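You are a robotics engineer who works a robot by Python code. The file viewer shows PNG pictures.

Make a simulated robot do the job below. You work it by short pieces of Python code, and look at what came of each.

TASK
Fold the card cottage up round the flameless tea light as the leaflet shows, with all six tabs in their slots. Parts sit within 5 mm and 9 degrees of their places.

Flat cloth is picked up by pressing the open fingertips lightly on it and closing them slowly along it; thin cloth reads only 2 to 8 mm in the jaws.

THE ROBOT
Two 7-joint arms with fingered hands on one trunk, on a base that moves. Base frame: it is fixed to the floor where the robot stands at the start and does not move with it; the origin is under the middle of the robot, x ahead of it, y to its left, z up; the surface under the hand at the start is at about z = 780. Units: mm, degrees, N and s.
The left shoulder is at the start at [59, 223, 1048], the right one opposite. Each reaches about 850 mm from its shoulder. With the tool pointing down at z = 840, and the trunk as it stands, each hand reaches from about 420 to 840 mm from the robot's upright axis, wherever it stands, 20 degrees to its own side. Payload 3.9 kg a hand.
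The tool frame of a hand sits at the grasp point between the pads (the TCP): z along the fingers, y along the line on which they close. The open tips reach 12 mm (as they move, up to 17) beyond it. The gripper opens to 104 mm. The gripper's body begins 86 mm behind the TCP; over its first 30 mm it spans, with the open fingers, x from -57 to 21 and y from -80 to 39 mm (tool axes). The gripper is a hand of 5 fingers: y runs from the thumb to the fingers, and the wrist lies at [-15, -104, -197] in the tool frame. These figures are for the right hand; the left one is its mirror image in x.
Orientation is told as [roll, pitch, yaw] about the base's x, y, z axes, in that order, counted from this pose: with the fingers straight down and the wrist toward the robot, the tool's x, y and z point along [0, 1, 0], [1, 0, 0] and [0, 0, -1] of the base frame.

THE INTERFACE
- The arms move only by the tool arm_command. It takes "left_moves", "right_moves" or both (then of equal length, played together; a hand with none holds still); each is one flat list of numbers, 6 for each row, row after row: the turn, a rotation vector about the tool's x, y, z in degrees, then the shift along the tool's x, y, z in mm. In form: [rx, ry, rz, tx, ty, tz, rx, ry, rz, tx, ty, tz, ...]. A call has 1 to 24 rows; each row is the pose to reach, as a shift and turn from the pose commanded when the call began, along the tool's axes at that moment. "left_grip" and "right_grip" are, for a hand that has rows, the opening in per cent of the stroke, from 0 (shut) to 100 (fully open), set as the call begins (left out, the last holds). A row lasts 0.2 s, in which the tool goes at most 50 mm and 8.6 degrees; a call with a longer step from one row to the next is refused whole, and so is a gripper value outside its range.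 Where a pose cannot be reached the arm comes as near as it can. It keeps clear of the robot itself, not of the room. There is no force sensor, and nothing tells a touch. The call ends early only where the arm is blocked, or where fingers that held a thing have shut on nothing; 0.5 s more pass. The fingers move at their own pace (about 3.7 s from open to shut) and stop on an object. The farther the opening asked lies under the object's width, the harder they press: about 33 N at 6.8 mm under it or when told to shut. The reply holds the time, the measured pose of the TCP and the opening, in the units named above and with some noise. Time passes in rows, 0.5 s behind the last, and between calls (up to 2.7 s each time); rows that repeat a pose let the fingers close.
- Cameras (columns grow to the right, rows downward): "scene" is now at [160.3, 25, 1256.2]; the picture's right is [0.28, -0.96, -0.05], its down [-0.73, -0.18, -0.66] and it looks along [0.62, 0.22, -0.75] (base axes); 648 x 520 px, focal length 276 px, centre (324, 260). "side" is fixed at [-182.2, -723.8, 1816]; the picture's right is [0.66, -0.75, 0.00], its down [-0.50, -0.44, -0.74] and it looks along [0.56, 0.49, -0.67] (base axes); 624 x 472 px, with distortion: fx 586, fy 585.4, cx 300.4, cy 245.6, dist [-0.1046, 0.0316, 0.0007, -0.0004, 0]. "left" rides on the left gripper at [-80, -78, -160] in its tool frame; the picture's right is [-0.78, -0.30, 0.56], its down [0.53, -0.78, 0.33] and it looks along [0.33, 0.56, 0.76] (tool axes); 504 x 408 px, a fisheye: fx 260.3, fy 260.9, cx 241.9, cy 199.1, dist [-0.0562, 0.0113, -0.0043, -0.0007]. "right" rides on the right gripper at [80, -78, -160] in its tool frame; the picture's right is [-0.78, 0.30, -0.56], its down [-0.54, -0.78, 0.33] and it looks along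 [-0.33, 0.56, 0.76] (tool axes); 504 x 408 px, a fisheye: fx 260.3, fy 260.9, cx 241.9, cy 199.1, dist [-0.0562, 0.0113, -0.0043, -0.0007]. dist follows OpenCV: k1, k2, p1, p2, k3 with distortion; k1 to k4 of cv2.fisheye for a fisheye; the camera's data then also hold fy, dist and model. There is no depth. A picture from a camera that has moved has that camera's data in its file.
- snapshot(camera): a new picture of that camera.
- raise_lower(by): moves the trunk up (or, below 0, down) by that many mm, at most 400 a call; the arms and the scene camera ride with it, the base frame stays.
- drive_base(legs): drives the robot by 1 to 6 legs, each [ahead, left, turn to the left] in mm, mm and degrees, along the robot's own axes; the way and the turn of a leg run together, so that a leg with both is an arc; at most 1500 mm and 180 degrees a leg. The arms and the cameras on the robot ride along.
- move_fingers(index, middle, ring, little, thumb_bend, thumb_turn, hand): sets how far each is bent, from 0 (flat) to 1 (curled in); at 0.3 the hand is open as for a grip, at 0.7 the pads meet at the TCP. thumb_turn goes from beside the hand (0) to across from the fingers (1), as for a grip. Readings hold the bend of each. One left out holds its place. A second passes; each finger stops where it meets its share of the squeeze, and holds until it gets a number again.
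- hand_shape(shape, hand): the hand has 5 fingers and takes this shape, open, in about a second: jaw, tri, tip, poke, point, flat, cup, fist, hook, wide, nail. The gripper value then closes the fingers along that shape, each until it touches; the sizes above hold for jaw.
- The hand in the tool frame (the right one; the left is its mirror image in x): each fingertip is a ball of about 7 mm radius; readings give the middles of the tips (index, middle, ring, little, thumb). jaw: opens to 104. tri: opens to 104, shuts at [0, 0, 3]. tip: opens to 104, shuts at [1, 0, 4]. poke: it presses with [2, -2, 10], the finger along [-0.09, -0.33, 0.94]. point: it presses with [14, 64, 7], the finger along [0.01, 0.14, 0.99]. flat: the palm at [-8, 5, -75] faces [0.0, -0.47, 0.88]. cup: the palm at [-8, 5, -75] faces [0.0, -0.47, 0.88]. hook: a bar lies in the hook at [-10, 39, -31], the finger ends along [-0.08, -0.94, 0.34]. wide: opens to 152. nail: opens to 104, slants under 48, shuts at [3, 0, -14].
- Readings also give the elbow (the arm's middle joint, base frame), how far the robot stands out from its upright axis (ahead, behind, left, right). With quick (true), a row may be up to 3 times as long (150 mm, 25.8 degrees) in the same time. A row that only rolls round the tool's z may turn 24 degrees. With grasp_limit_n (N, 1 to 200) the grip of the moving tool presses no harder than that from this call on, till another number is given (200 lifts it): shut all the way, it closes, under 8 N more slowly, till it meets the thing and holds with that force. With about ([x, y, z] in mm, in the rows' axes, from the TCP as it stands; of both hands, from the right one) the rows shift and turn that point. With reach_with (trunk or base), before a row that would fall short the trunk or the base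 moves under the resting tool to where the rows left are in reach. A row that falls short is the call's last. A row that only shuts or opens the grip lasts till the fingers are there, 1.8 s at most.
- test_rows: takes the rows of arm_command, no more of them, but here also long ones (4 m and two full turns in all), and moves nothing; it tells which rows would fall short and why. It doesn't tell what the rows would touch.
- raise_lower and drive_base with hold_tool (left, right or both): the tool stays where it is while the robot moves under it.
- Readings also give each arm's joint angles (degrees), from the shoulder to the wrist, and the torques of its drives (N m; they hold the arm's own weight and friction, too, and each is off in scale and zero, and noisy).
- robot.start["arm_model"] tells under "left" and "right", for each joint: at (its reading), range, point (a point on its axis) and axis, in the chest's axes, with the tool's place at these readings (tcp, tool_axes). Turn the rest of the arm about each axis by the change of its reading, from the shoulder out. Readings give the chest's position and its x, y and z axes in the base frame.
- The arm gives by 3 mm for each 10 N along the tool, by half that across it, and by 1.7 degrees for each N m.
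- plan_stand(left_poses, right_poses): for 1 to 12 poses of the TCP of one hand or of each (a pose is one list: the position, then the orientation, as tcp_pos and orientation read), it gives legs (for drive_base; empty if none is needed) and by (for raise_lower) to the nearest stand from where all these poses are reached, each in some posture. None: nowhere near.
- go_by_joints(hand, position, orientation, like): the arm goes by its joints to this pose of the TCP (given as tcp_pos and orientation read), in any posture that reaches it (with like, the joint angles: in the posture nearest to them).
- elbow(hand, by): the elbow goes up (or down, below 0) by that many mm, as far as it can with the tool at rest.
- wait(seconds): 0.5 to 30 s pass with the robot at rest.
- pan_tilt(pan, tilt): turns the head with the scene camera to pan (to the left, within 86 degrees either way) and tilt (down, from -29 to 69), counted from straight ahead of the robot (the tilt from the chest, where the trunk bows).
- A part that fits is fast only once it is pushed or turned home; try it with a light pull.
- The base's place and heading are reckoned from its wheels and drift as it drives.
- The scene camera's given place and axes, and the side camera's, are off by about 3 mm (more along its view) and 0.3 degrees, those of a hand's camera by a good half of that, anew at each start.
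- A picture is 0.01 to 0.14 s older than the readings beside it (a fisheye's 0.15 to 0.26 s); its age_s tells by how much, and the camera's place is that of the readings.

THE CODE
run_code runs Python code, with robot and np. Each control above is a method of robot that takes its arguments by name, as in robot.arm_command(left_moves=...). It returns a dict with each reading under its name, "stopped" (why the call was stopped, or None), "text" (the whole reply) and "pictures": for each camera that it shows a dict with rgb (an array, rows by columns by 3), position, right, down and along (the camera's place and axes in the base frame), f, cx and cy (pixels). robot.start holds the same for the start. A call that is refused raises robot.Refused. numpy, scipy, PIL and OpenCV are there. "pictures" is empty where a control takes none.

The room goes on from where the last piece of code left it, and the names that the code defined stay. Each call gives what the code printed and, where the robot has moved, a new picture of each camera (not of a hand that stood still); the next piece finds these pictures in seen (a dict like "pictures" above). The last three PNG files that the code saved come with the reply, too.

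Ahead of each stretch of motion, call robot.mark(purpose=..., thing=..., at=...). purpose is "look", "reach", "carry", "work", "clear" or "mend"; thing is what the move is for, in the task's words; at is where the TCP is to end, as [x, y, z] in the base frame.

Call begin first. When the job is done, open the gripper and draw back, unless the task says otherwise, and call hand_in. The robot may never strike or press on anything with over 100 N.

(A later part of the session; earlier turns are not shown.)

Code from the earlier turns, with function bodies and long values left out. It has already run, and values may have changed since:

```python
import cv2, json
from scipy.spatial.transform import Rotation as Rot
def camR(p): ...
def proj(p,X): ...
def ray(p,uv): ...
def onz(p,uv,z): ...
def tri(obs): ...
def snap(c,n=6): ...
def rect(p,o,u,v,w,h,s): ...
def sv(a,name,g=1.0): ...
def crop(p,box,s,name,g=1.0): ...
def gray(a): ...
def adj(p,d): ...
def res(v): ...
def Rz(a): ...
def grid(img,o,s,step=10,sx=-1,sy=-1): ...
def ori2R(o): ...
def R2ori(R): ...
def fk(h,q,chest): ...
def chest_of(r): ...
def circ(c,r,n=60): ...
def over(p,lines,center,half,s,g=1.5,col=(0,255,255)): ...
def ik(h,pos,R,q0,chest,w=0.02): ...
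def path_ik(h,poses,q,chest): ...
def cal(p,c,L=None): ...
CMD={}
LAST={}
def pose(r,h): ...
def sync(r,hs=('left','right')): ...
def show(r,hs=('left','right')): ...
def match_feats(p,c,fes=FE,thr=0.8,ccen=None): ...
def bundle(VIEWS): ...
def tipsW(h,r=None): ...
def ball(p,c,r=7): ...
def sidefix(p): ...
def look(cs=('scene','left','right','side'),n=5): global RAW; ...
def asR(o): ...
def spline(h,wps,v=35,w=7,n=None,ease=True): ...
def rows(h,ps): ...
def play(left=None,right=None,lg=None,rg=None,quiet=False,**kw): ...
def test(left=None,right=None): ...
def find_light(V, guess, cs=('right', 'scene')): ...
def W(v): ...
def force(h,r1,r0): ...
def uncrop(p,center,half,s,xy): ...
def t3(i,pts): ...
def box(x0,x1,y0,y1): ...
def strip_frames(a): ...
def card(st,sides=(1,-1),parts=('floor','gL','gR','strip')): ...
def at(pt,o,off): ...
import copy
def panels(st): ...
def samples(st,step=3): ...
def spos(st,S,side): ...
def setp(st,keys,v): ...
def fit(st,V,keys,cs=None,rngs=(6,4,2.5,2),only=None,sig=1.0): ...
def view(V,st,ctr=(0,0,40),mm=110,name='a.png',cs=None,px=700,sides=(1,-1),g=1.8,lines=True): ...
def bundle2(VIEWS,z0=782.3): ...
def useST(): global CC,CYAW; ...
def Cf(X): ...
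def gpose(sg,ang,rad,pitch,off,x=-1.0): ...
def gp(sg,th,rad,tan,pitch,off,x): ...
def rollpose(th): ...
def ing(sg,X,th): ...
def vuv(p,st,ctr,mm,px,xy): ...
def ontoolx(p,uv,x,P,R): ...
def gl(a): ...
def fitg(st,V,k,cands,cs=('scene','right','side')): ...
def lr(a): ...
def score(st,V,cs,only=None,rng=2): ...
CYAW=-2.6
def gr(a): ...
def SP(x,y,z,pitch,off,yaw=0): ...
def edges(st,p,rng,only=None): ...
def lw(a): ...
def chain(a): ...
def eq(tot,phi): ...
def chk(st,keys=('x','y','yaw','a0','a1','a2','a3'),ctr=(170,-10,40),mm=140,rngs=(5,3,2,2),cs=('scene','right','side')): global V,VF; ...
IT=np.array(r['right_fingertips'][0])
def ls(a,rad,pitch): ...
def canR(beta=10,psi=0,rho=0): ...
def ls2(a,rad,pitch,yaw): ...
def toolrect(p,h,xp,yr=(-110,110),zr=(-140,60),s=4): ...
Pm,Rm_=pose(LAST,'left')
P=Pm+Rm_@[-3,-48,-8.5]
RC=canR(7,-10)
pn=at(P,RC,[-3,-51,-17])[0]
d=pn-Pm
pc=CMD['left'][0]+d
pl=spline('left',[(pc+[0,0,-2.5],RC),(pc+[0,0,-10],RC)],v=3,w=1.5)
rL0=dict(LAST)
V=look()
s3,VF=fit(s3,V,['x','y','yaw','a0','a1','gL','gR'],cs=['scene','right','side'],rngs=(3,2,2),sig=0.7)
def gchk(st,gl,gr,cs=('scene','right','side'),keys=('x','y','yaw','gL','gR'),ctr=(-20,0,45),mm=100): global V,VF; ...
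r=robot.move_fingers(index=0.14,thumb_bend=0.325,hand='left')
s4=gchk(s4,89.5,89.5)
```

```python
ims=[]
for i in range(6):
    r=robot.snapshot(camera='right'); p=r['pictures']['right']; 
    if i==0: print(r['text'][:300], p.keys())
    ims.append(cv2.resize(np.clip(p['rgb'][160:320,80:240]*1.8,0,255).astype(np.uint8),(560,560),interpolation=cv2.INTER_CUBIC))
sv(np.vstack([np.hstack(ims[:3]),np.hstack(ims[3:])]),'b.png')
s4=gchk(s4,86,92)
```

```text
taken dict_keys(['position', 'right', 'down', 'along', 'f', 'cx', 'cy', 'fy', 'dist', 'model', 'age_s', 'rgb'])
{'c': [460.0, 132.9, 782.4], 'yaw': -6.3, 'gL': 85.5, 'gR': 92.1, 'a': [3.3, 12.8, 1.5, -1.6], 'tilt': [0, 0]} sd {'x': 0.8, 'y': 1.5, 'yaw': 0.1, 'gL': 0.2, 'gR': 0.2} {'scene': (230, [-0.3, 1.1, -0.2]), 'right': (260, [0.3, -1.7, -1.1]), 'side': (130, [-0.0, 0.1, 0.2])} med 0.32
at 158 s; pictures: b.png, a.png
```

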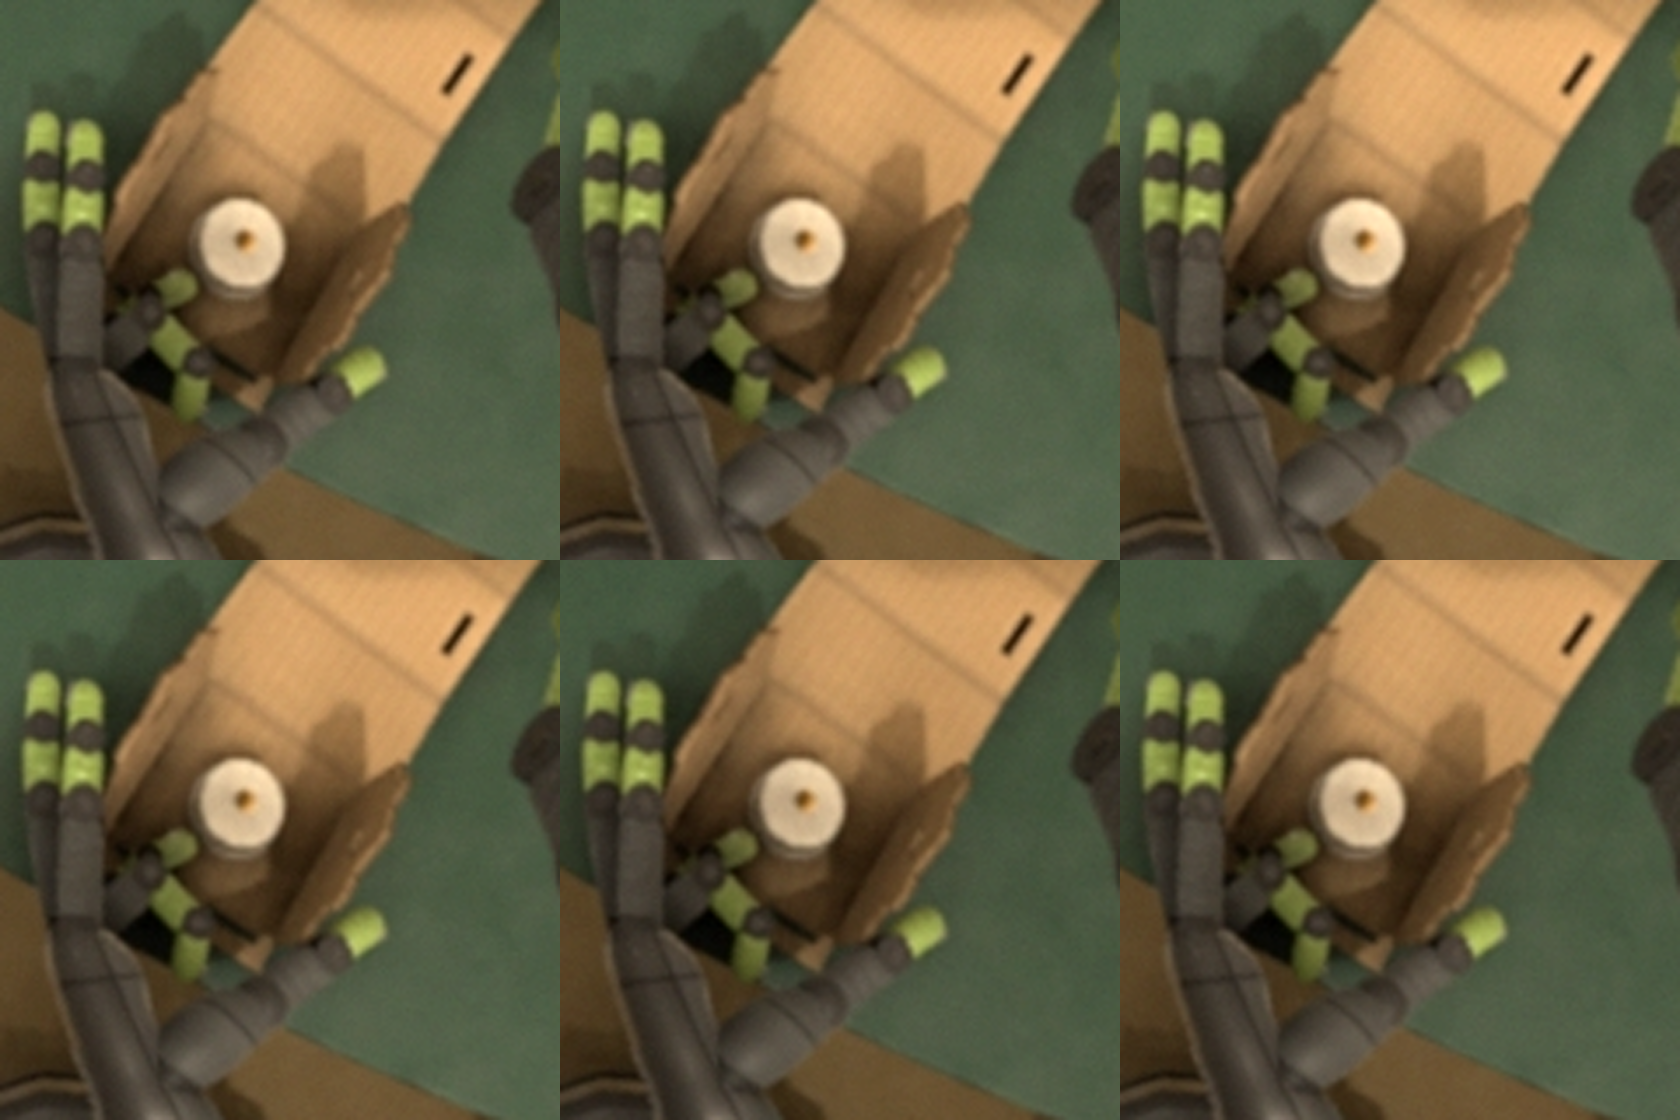

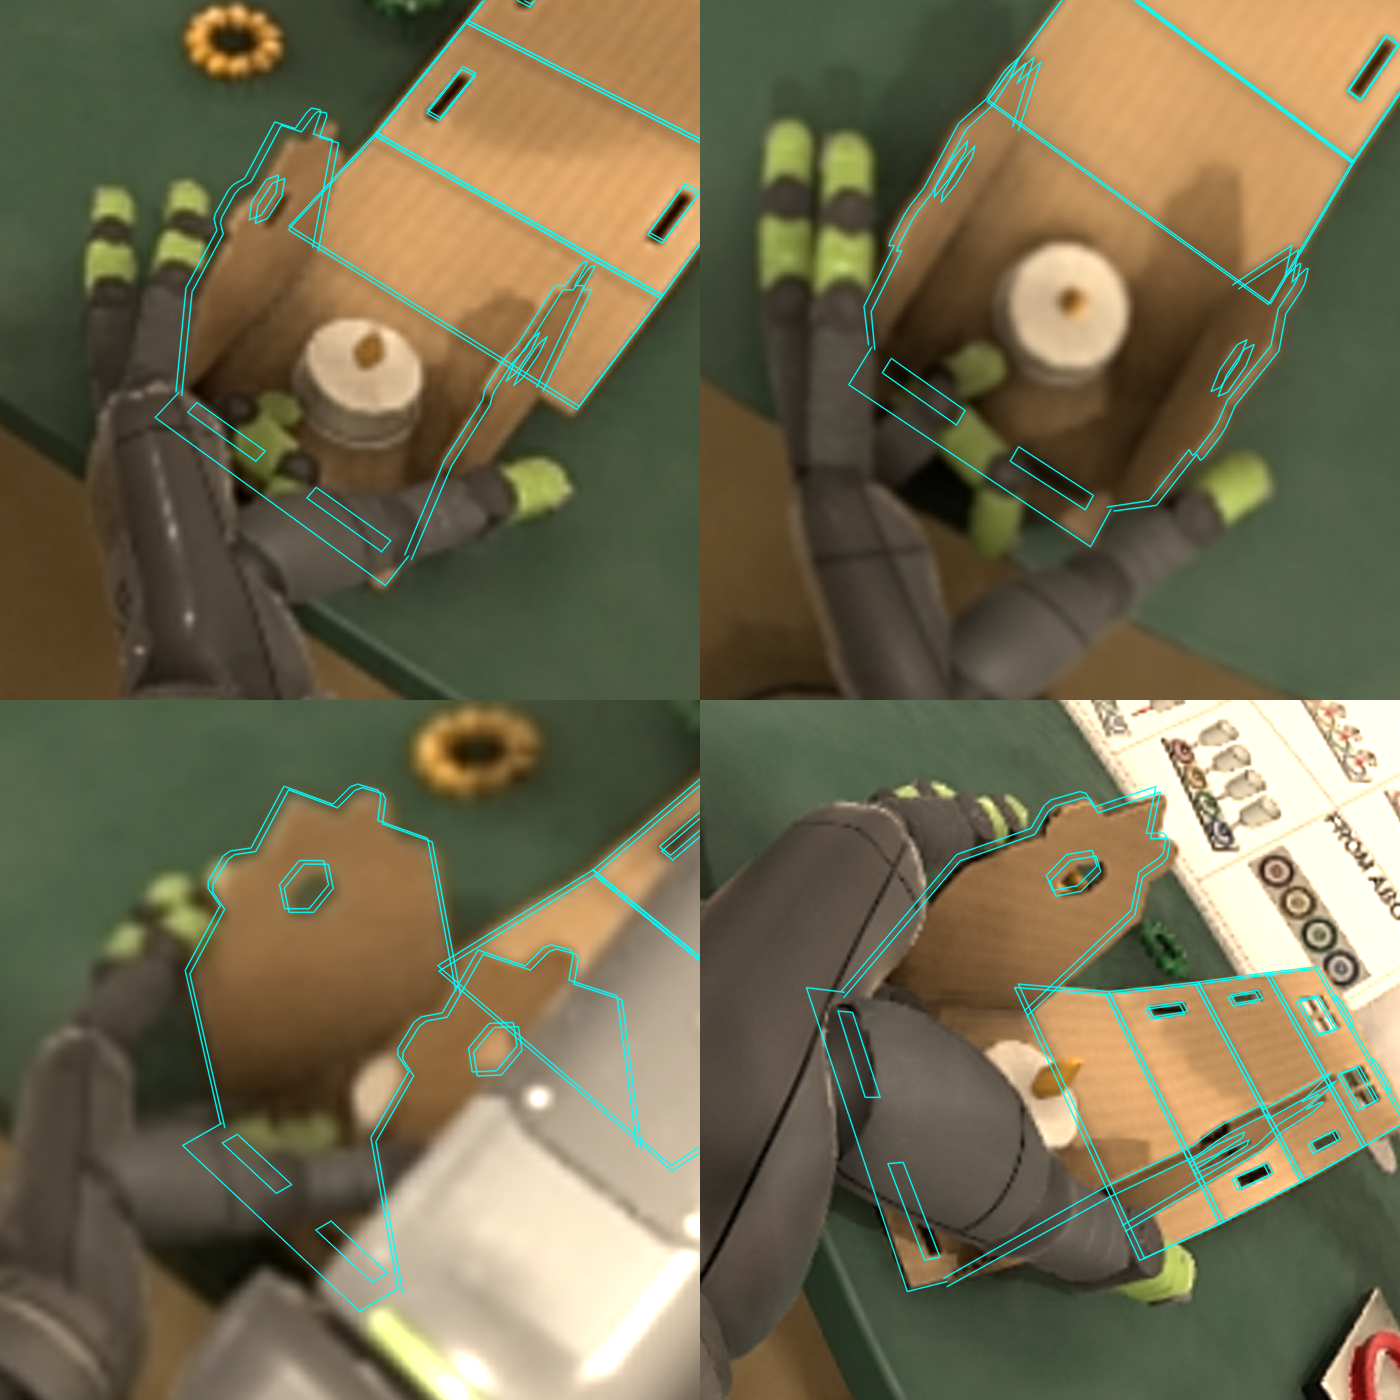

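```python
ims=[]
for i in range(3):
    r=robot.wait(seconds=0.5); show(r,['left'])
    V=look(n=2); row=[]
    for c in ('scene','right','side','left'):
        p=V[c]; X=s4['c']+Rz(s4['yaw'])@np.array([-20,10,45.]); hh=int(np.abs(proj(p,ball(p,X,95))-proj(p,X)).max())
        row.append(cv2.resize(over(p,card(s4,(1,),('gL','gR')),X,hh,440/2/hh,1.8),(440,440)))
    ims.append(np.hstack(row))
sv(np.vstack(ims),'a.png')
```

```text
t 158.8 stopped None
left [442.1, 125.9, 829.1] [-82.6, -0.6, 75.0] open 126.9 q [21.4, 7.5, -63.9, 117.0, -60.8, -74.0, 147.4] 
   tips [[-9.2, 84.0, -10.5], [10.4, 103.7, -15.6], [25.5, -14.2, -53.5], [39.6, 18.1, -10.7], [-1.3, -57.4, 2.0]] bend [0.11, 0.02, 0.95, 0.63, 0.32, 0.97] 
   tau [3.85, -3.02, 0.44, 4.98, 0.08, 0.43, -0.05] cmd [442.8 125.8 826.4]
t 159.6 stopped None
left [442.1, 125.8, 829.1] [-82.6, -0.6, 75.0] open 127.9 q [21.4, 7.5, -63.9, 117.0, -60.8, -74.0, 147.4] 
   tips [[-8.9, 85.0, -12.0], [10.4, 103.7, -15.6], [25.5, -14.2, -53.5], [39.6, 18.1, -10.7], [-1.3, -57.4, 2.0]] bend [0.11, 0.02, 0.95, 0.63, 0.32, 0.97] 
   tau [3.85, -2.98, 0.45, 5.0, 0.08, 0.41, -0.07] cmd [442.8 125.8 826.4]
t 161.1 stopped None
left [442.1, 125.8, 829.1] [-82.6, -0.6, 75.0] open 124.3 q [21.4, 7.5, -63.9, 117.1, -60.8, -74.0, 147.3] 
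   tips [[-8.8, 81.5, -10.1], [10.4, 103.7, -15.6], [25.5, -14.2, -53.5], [39.6, 18.1, -10.7], [-1.3, -57.4, 2.0]] bend [0.14, 0.02, 0.95, 0.63, 0.32, 0.97] 
   tau [3.72, -3.09, 0.5, 4.83, 0.02, 0.41, -0.03] cmd [442.8 125.8 826.4]
at 161 s; pictures: scene, side, a.png
```

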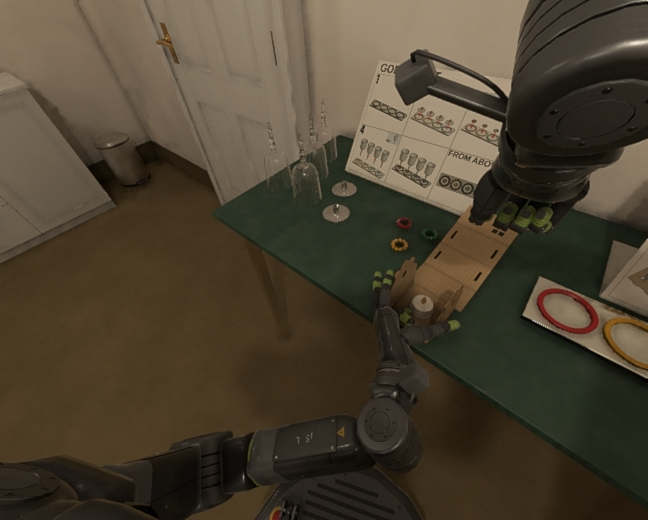

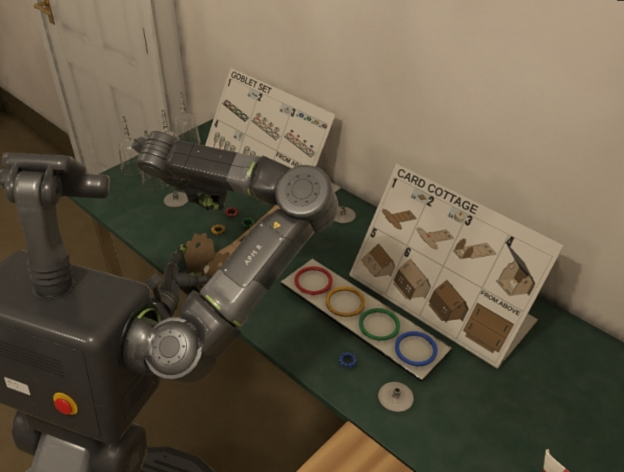

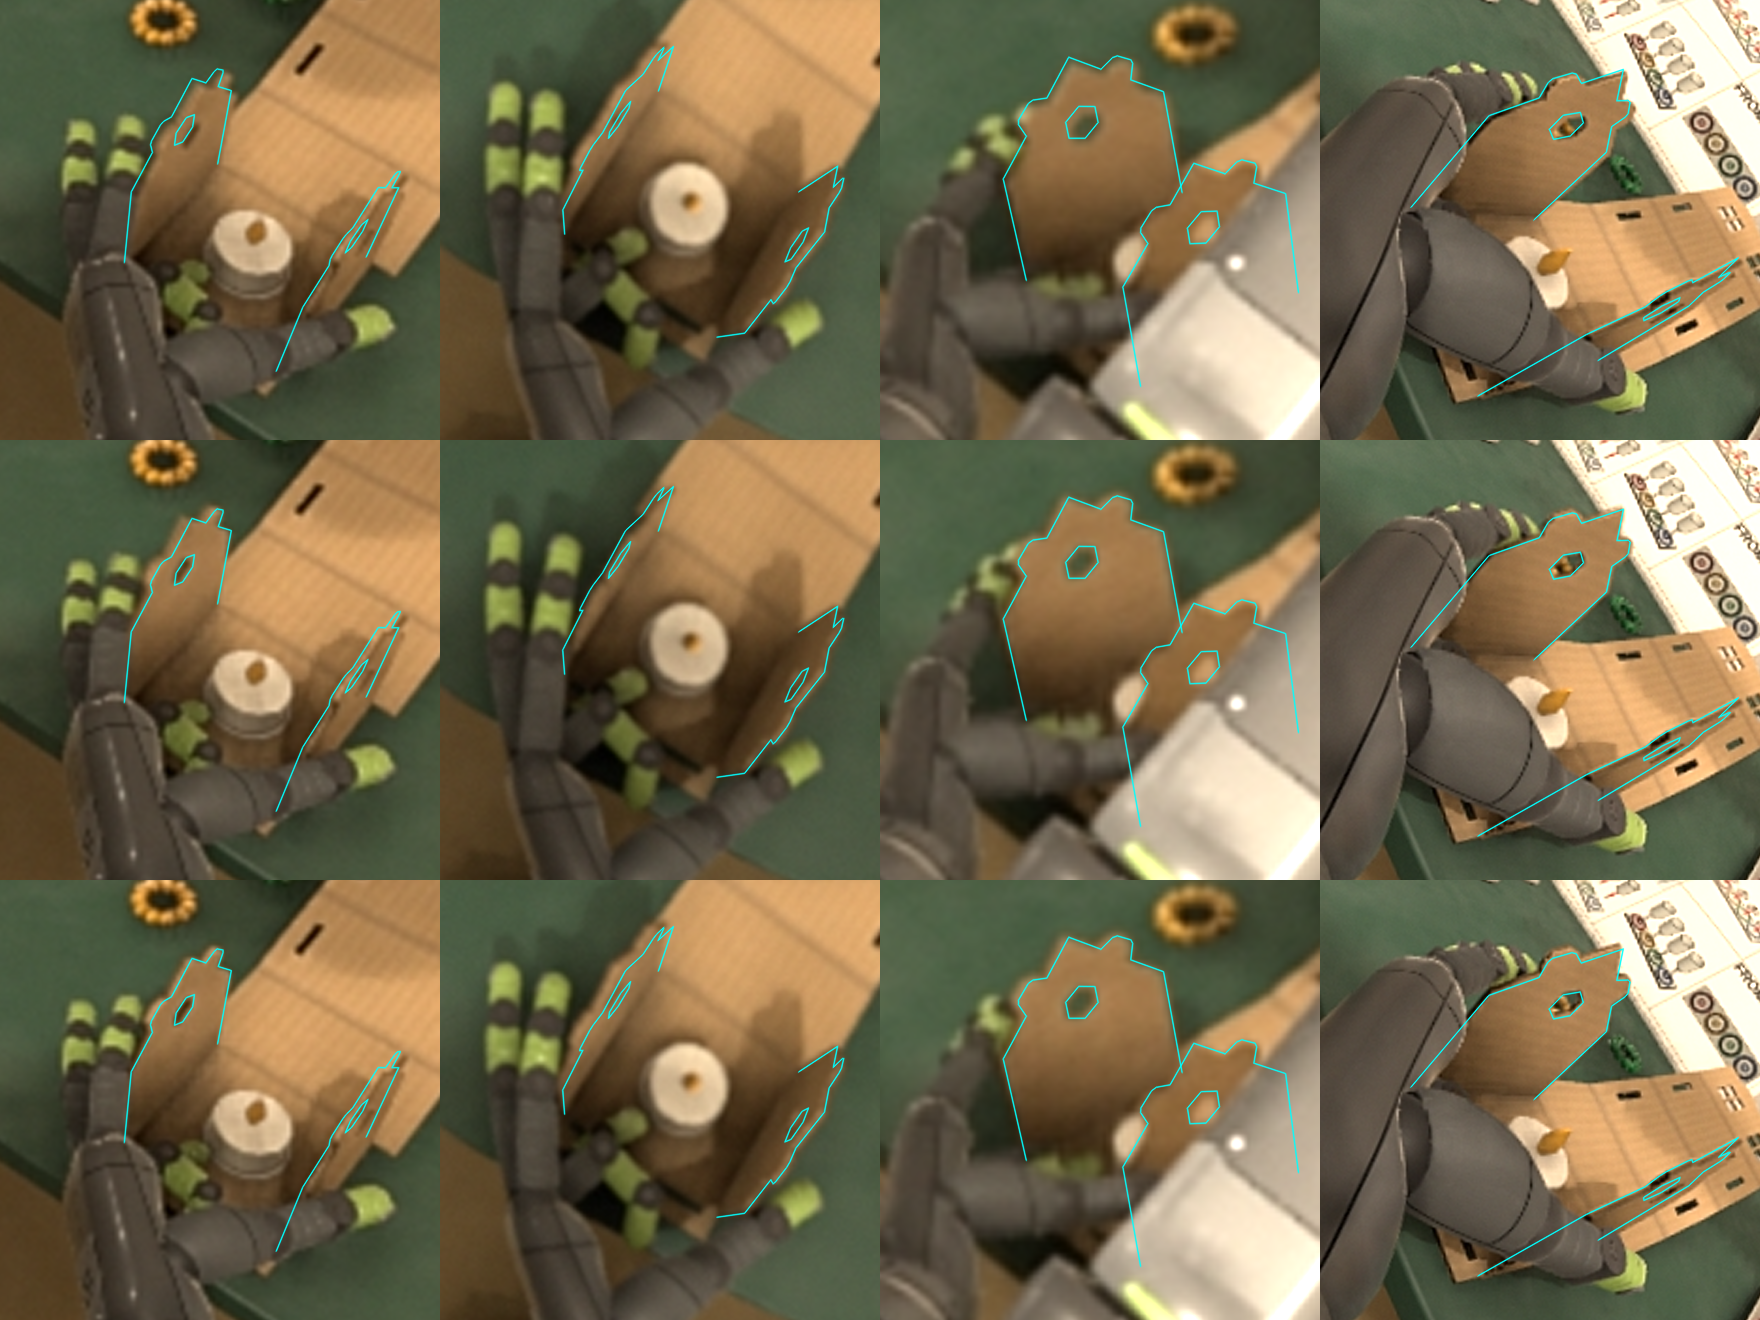

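```python
robot.mark(purpose='mend',thing='card cottage: both gables',at=CMD['left'][0].round().tolist())
r=robot.move_fingers(index=0.02,middle=0.275,thumb_bend=0.312,hand='left'); show(r,['left'])
r=robot.wait(seconds=1.0); show(r,['left'])
s4=gchk(s4,88.5,90.5)
```

```text
t 162.4 stopped None
left [442.1, 125.6, 829.1] [-82.6, -0.5, 75.0] open 137.6 q [21.4, 7.5, -63.9, 117.0, -60.8, -74.0, 147.4] 
   tips [[-11.8, 93.8, -22.3], [11.8, 67.7, 3.3], [25.5, -14.2, -53.5], [39.6, 18.1, -10.7], [-1.7, -55.7, 1.9]] bend [0.01, 0.25, 0.95, 0.63, 0.02, 0.97] 
   tau [3.86, -2.84, 0.6, 4.76, -0.04, 0.36, -0.03] cmd [442.8 125.8 826.4]
t 163.4 stopped None
left [442.1, 125.7, 829.1] [-82.6, -0.6, 75.0] open 137.6 q [21.4, 7.5, -63.9, 117.0, -60.8, -74.0, 147.4] 
   tips [[-11.8, 93.8, -22.3], [10.9, 65.0, 3.2], [25.5, -14.2, -53.5], [39.6, 18.1, -10.7], [-1.7, -55.7, 1.9]] bend [0.0, 0.27, 0.95, 0.64, 0.13, 0.97] 
   tau [3.76, -3.4, 0.68, 4.71, -0.03, 0.32, -0.03] cmd [442.8 125.8 826.4]
{'c': [459.0, 132.7, 782.4], 'yaw': -5.9, 'gL': 85.5, 'gR': 99.7, 'a': [3.3, 12.8, 1.5, -1.6], 'tilt': [0, 0]} sd {'x': 0.9, 'y': 1.3, 'yaw': 0.1, 'gL': 0.2, 'gR': 0.2} {'scene': (269, [0.8, 1.0, -0.4]), 'right': (276, [-0.7, -1.5, -0.5]), 'side': (155, [-0.0, 0.1, -0.0])} med 0.24
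at 163 s; pictures: scene, left, side, a.png
```

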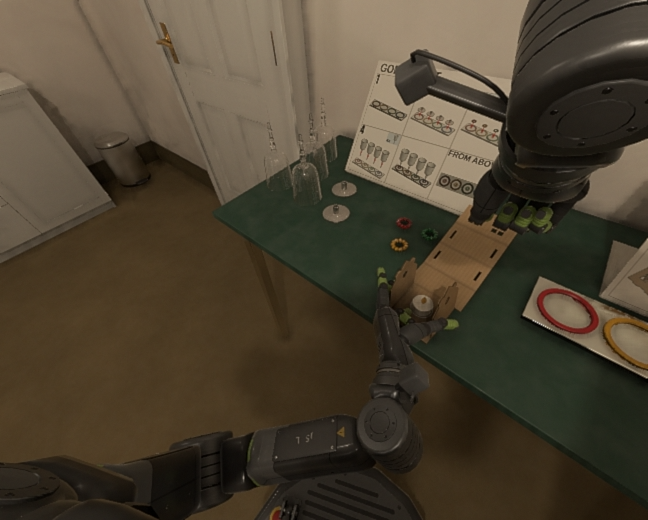

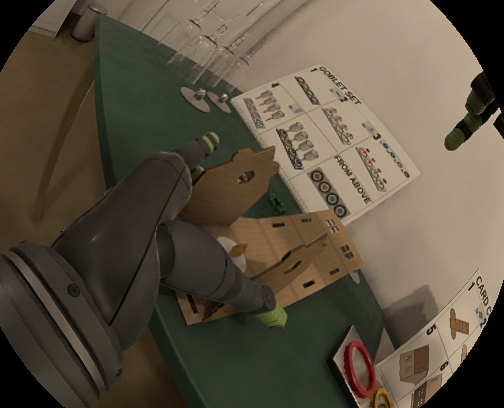

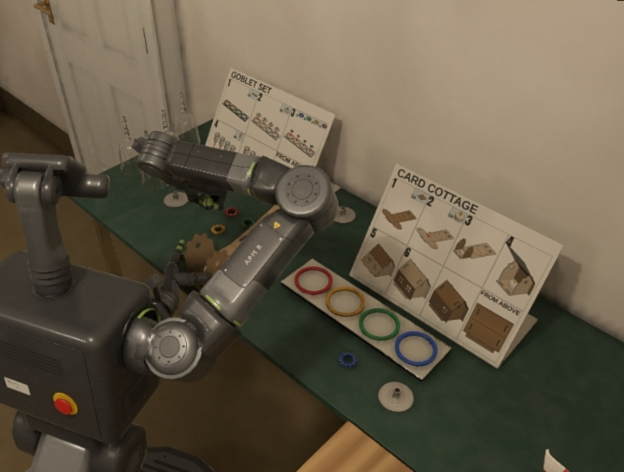

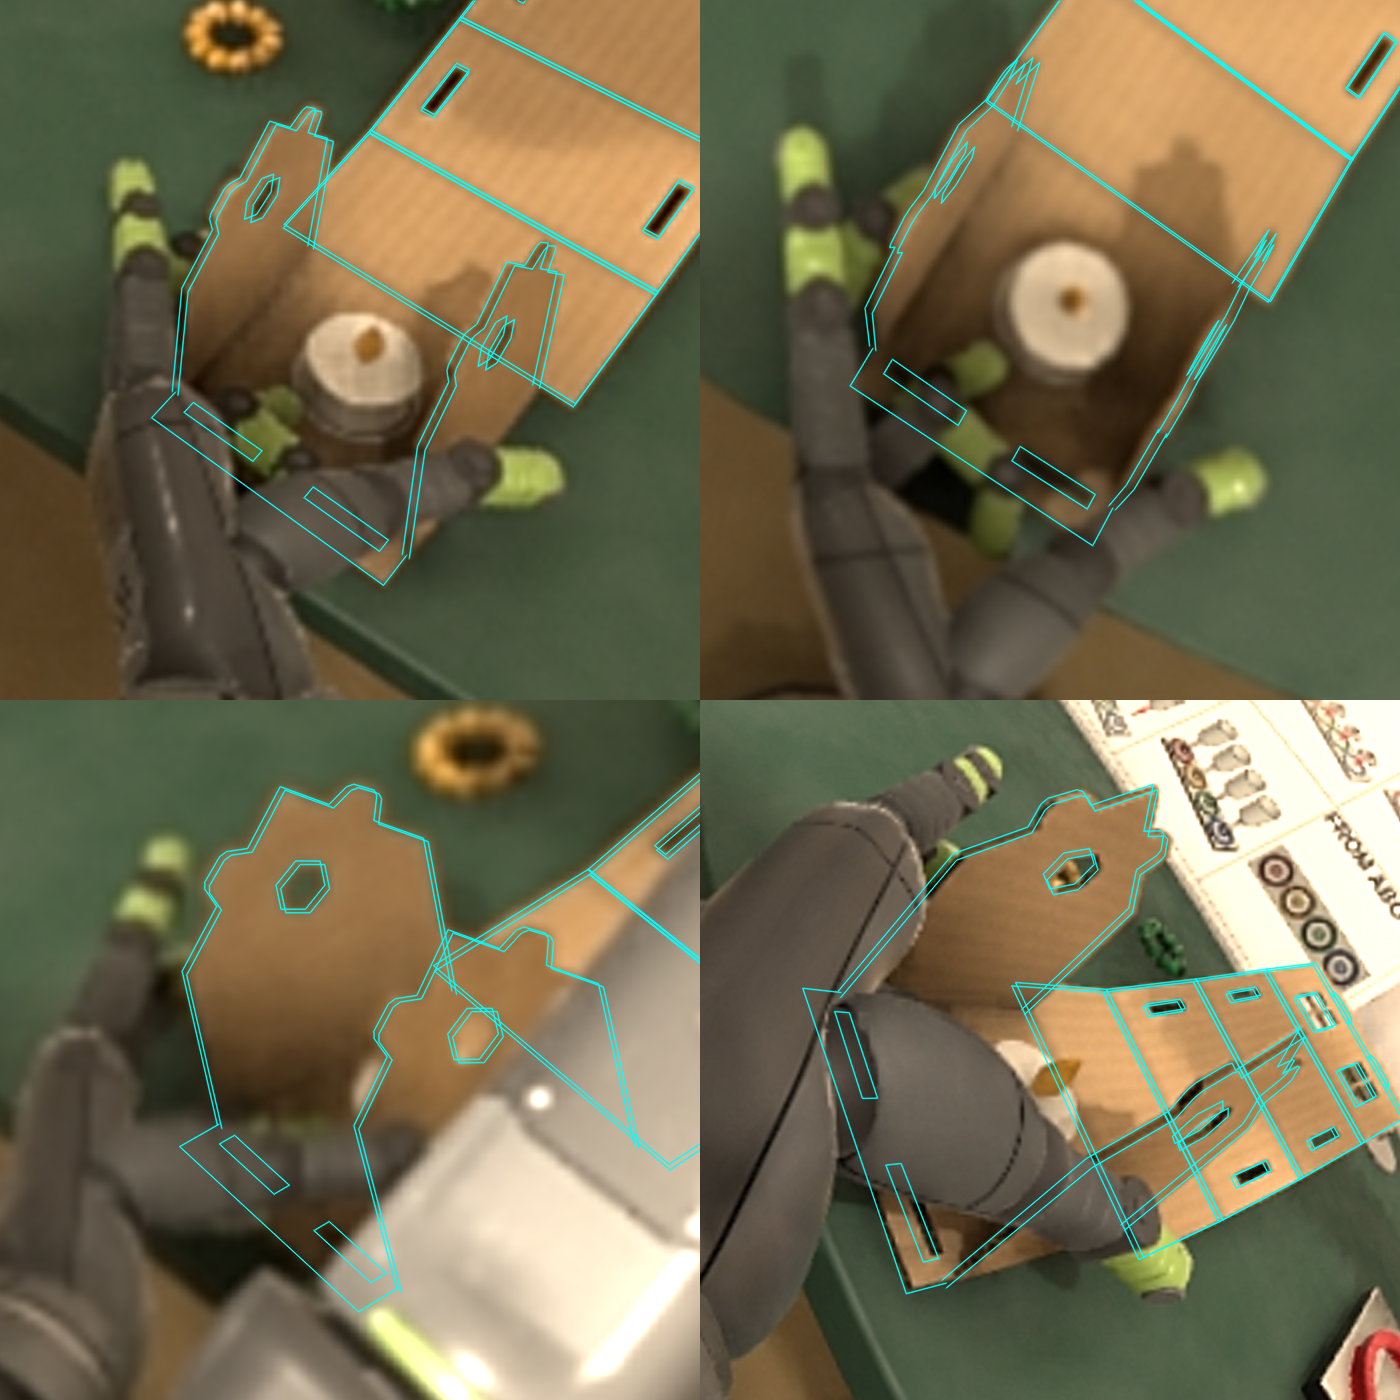

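```python
r=robot.move_fingers(thumb_bend=0.31,hand='left'); show(r,['left'])
s4=gchk(s4,85.5,93)
```

```text
t 164.7 stopped None
left [442.2, 125.7, 829.1] [-82.6, -0.5, 75.0] open 144.8 q [21.4, 7.4, -63.9, 117.0, -60.8, -74.1, 147.4] 
   tips [[-11.9, 94.9, -22.6], [10.3, 64.6, 2.0], [25.5, -14.2, -53.5], [39.7, 17.1, -11.3], [0.4, -62.8, 0.1]] bend [0.01, 0.27, 0.95, 0.64, 0.27, 0.97] 
   tau [3.79, -3.22, 0.53, 4.94, -0.01, 0.41, -0.04] cmd [442.8 125.8 826.4]
{'c': [459.2, 132.6, 782.4], 'yaw': -5.9, 'gL': 86.3, 'gR': 87.6, 'a': [3.3, 12.8, 1.5, -1.6], 'tilt': [0, 0]} sd {'x': 1.0, 'y': 1.0, 'yaw': 0.1, 'gL': 0.2, 'gR': 0.2} {'scene': (253, [0.9, 0.6, -1.3]), 'right': (266, [-0.8, -1.0, 0.1]), 'side': (138, [-0.0, 0.1, 0.0])} med 0.23
at 165 s; pictures: scene, left, side, a.png
```

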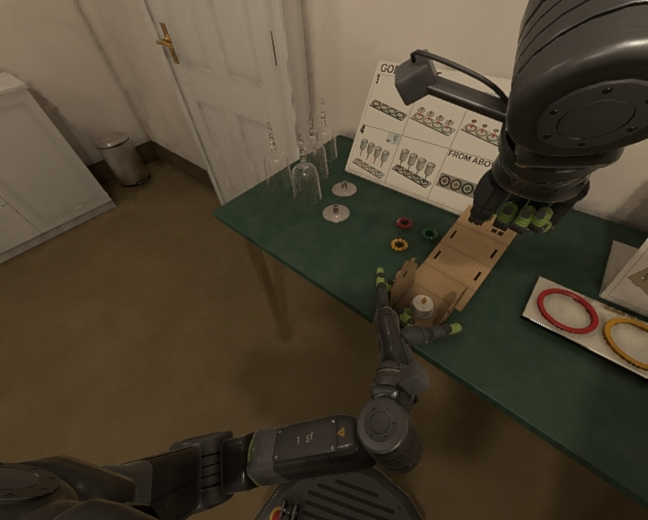

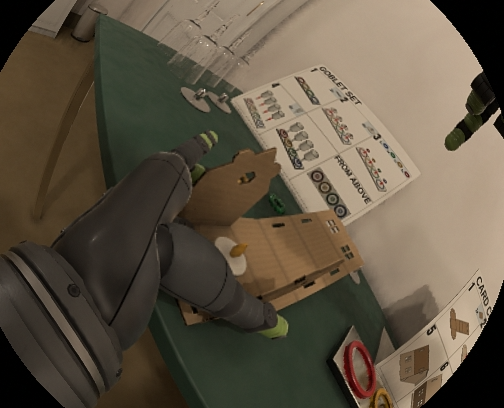

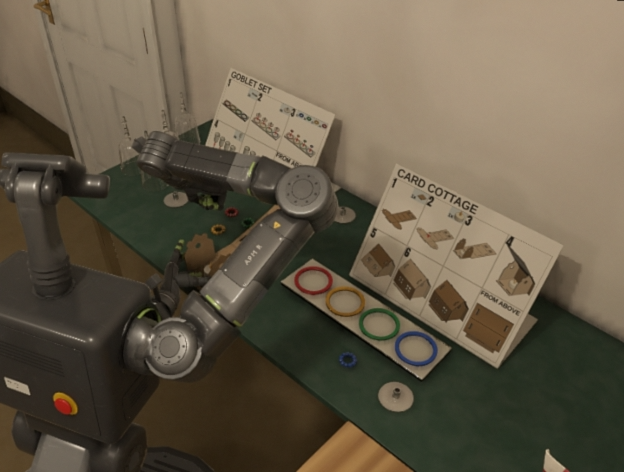

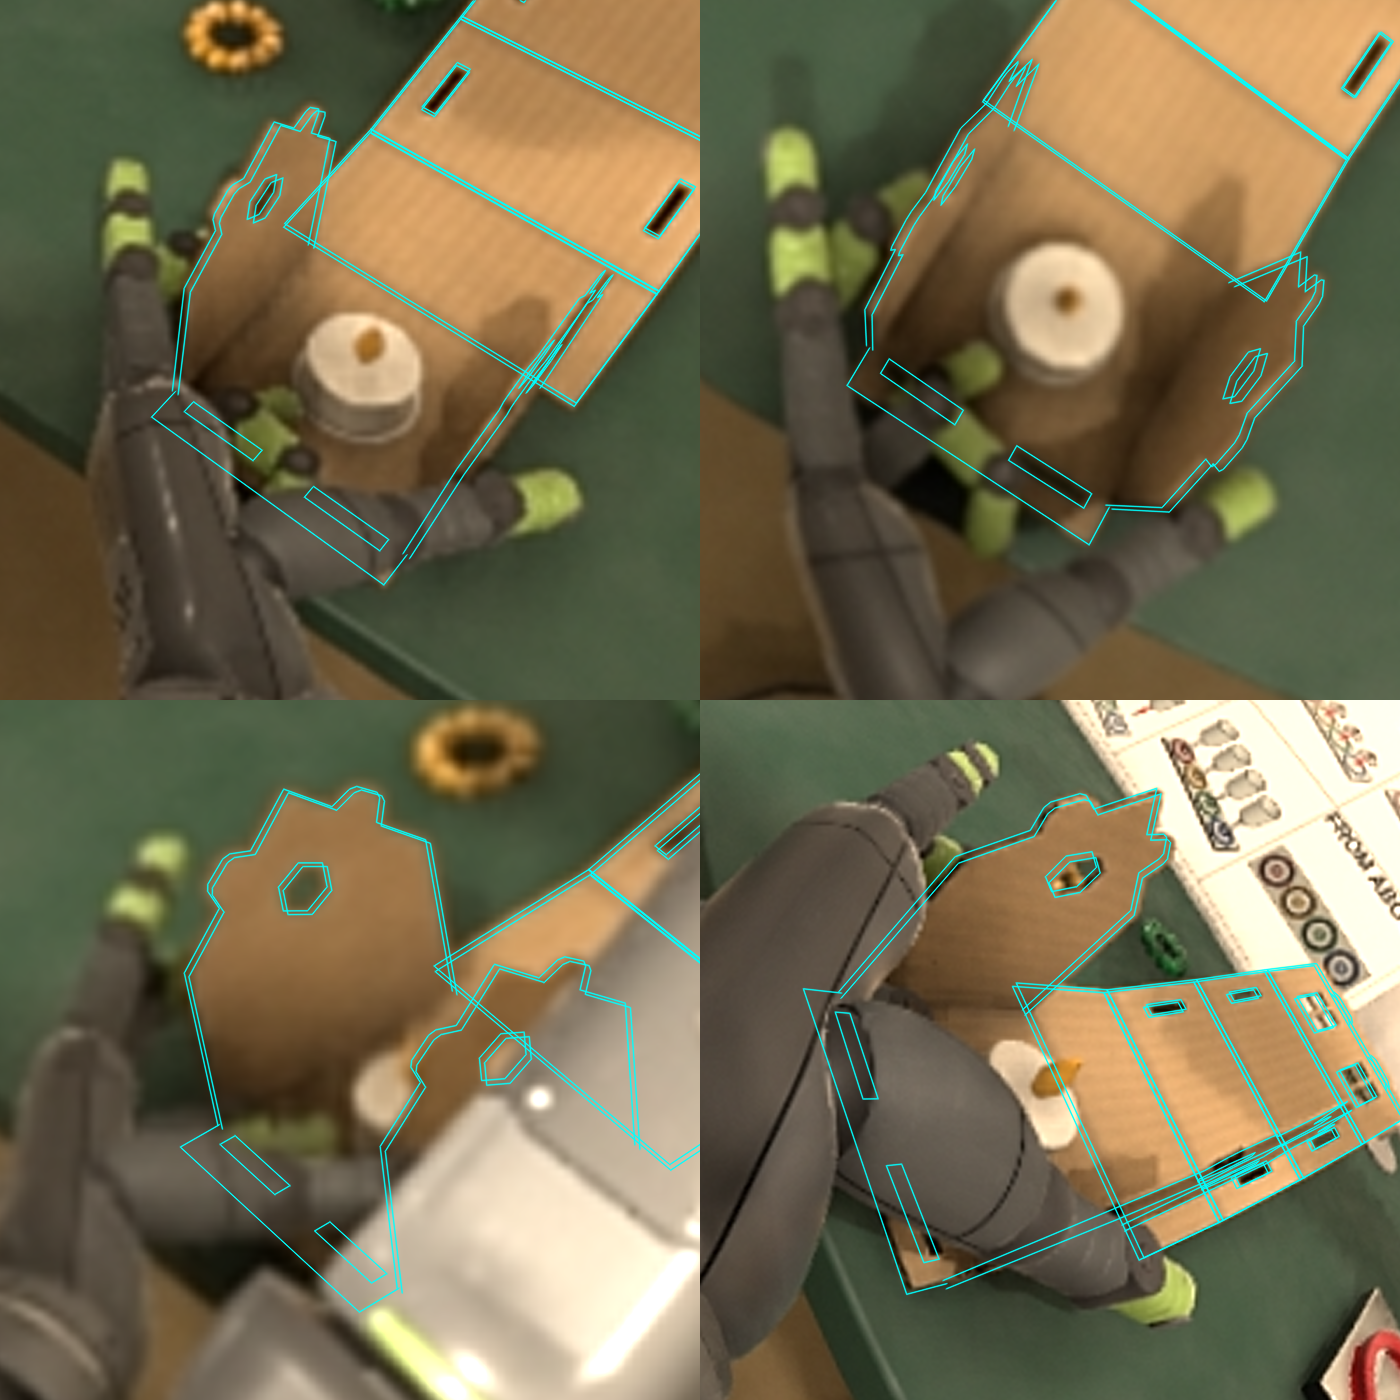

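```python
robot.mark(purpose='work',thing='card cottage: both gables',at=CMD['left'][0].round().tolist())
r=robot.move_fingers(middle=0.29,thumb_bend=0.318,hand='left'); show(r,['left'])
s4=gchk(s4,89,90)
ST=s4; useST()
# plan for the right hand: finger as a bar under / behind the strip
ch=chest_of(LAST); q=np.array(LAST['right_joint angles'])
path_ik('right',[('pre',)+at(W([235,-85,22]),[0,-45,60],IT),('under',)+at(W([240,-30,20]),[0,-50,65],IT),('up',)+at(W([200,-20,100]),[0,-60,80],IT),('45',)+at(W([130,-15,130]),[0,-65,90],IT),('end',)+at(W([30,-5,86]),[0,-60,100],IT),('end2',)+at(W([30,-5,86]),[0,-45,110],IT)],q,ch)
```

```text
t 166.1 stopped None
left [442.1, 125.6, 829.1] [-82.6, -0.5, 75.0] open 136.5 q [21.4, 7.4, -63.9, 117.0, -60.8, -74.0, 147.4] 
   tips [[-12.0, 95.3, -21.9], [11.3, 63.1, 2.9], [25.5, -14.2, -53.5], [39.7, 17.1, -11.3], [-1.4, -54.4, 3.5]] bend [0.01, 0.27, 0.95, 0.64, 0.34, 0.97] 
   tau [3.84, -2.93, 0.59, 4.83, 0.02, 0.34, -0.07] cmd [442.8 125.8 826.4]
{'c': [459.7, 132.0, 782.4], 'yaw': -5.8, 'gL': 86.5, 'gR': 93.2, 'a': [3.3, 12.8, 1.5, -1.6], 'tilt': [0, 0]} sd {'x': 0.8, 'y': 1.5, 'yaw': 0.1, 'gL': 0.2, 'gR': 0.2} {'scene': (258, [0.3, 1.2, -0.4]), 'right': (280, [-0.4, -2.3, -0.2]), 'side': (153, [0.1, 0.1, 0.1])} med 0.26
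right pre [ 45.  59. -52.  84.  -8.  19.  70.] err 0.0/0.0 elbow [ 350. -393.  906.]
right under [ 49.  48. -53.  72. -10.  28.  67.] err 0.0/0.0 elbow [ 374. -340.  878.]
right up [ 55.  47. -53.  68.  -9.  46.  71.] err 0.0/0.0 elbow [ 391. -326.  891.]
right 45 [ 53.  48. -52.  76.  -7.  51.  71.] err 0.0/0.0 elbow [ 384. -335.  888.]
right end [ 49.  50. -57.  88. -11.  49.  70.] err 0.0/0.0 elbow [ 371. -349.  884.]
right end2 [ 66.  51. -68.  84. -25.  57.  87.] err 0.0/0.0 elbow [ 408. -335.  932.]
at 166 s; pictures: scene, left, side, a.png
```

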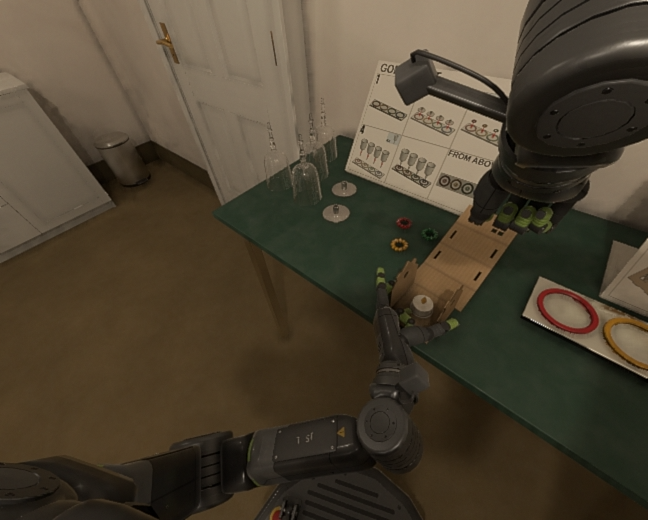

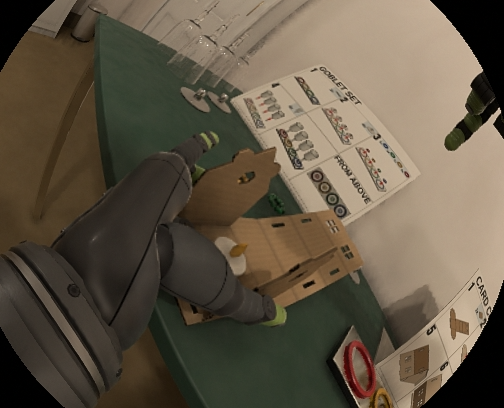

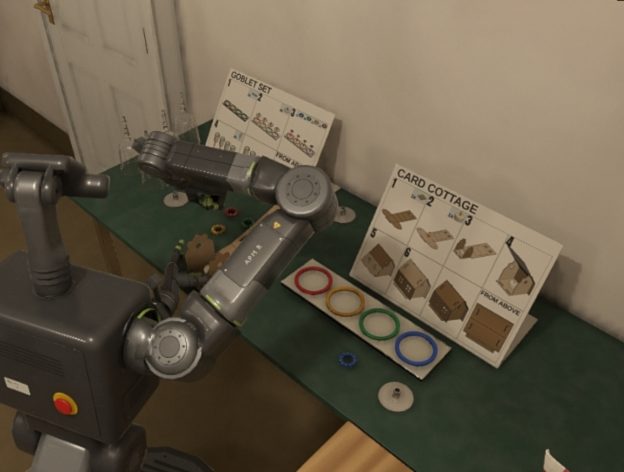

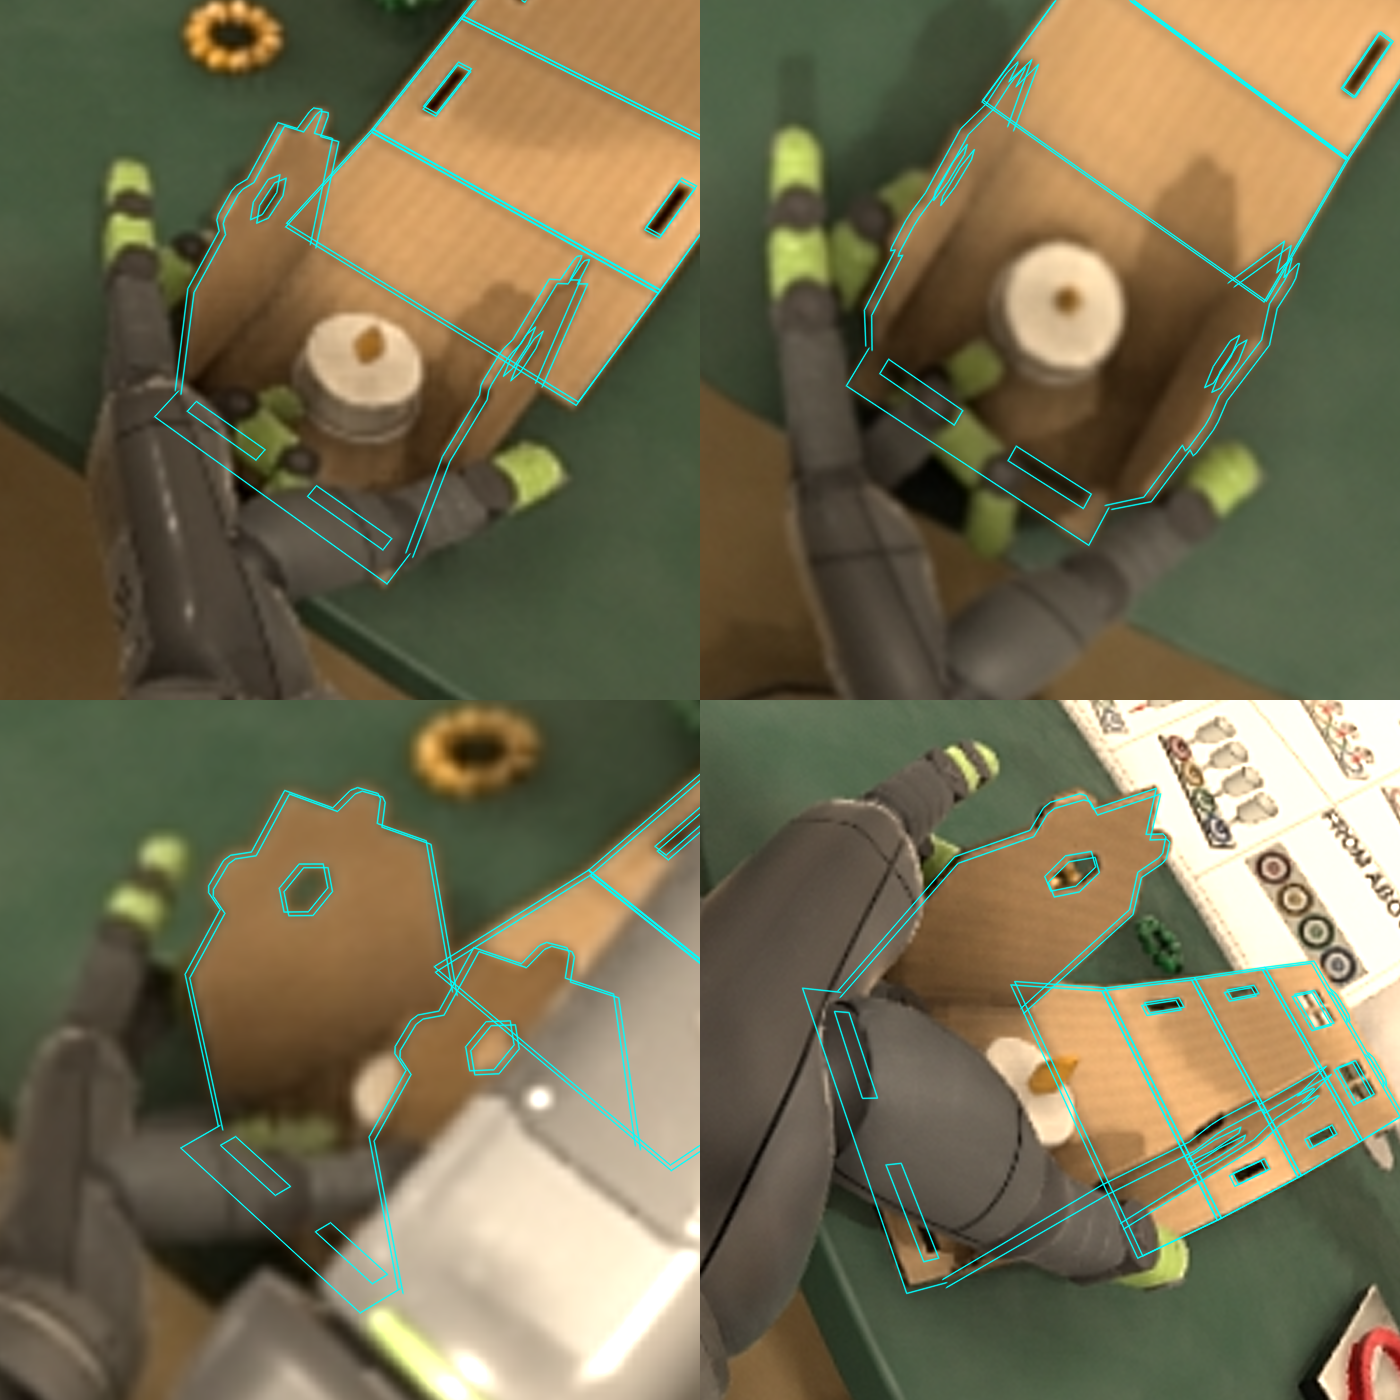

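```python
def lrot(rx=0,ry=0,rz=0,d=(0,0,0)):
    p,R=CMD['left']; piv=p+R@np.array([44,16,-11.]); Q=Rz(CYAW)@Rot.from_rotvec(np.radians([rx,ry,rz])).as_matrix()@Rz(-CYAW)
    return piv+Q@(p-piv)+Rz(CYAW)@np.array(d,float),Q@R
pl=spline('left',[lrot(rx=3.3,d=(0,0,-2))],n=4)
robot.mark(purpose='work',thing='card cottage: both gables',at=pl[-1][0].round().tolist())
r=play(left=pl); print(force('left',LAST,rL0))
s4=gchk(s4,89.5,90.5)
s4b,_=fit(s4,V,['x','y','yaw','gL','gR'],cs=['scene','left','side'],rngs=(3,2,2),sig=0.7)
```

```text
t 167.6 stopped None
left [442.7, 124.8, 825.6] [-82.0, -3.9, 75.3] open 135.9 q [21.6, 7.5, -64.8, 115.7, -63.2, -73.9, 146.5] 
   tips [[-12.0, 95.3, -21.9], [11.4, 63.0, 2.7], [25.5, -14.2, -53.5], [39.5, 16.4, -11.1], [-1.4, -54.4, 3.5]] bend [0.01, 0.28, 0.95, 0.64, 0.36, 0.97] 
   tau [3.39, -2.67, 0.39, 3.83, 0.43, 0.14, -0.05] cmd [442.5 123.5 823.3]
[-0.  -0.4 -6.6]
{'c': [458.1, 132.6, 782.4], 'yaw': -5.9, 'gL': 89.6, 'gR': 89.5, 'a': [3.3, 12.8, 1.5, -1.6], 'tilt': [0, 0]} sd {'x': 0.7, 'y': 1.1, 'yaw': 0.1, 'gL': 0.2, 'gR': 0.2} {'scene': (257, [0.1, 0.8, -0.5]), 'right': (249, [0.1, -1.1, -1.3]), 'side': (140, [-0.1, 0.1, -0.0])} med 0.26
{'c': [459.6, 131.9, 782.4], 'yaw': -6.1, 'gL': 89.5, 'gR': 89.1, 'a': [3.3, 12.8, 1.5, -1.6], 'tilt': [0, 0]} sd {'x': 0.7, 'y': 0.6, 'yaw': 0.1, 'gL': 0.2, 'gR': 0.2} {'scene': (258, [0.1, 0.2, -0.1]), 'left': (267, [-0.1, -0.1, -0.1]), 'side': (140, [0.0, -0.1, 0.0])} med 0.27
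at 168 s; pictures: scene, left, side, a.png
```

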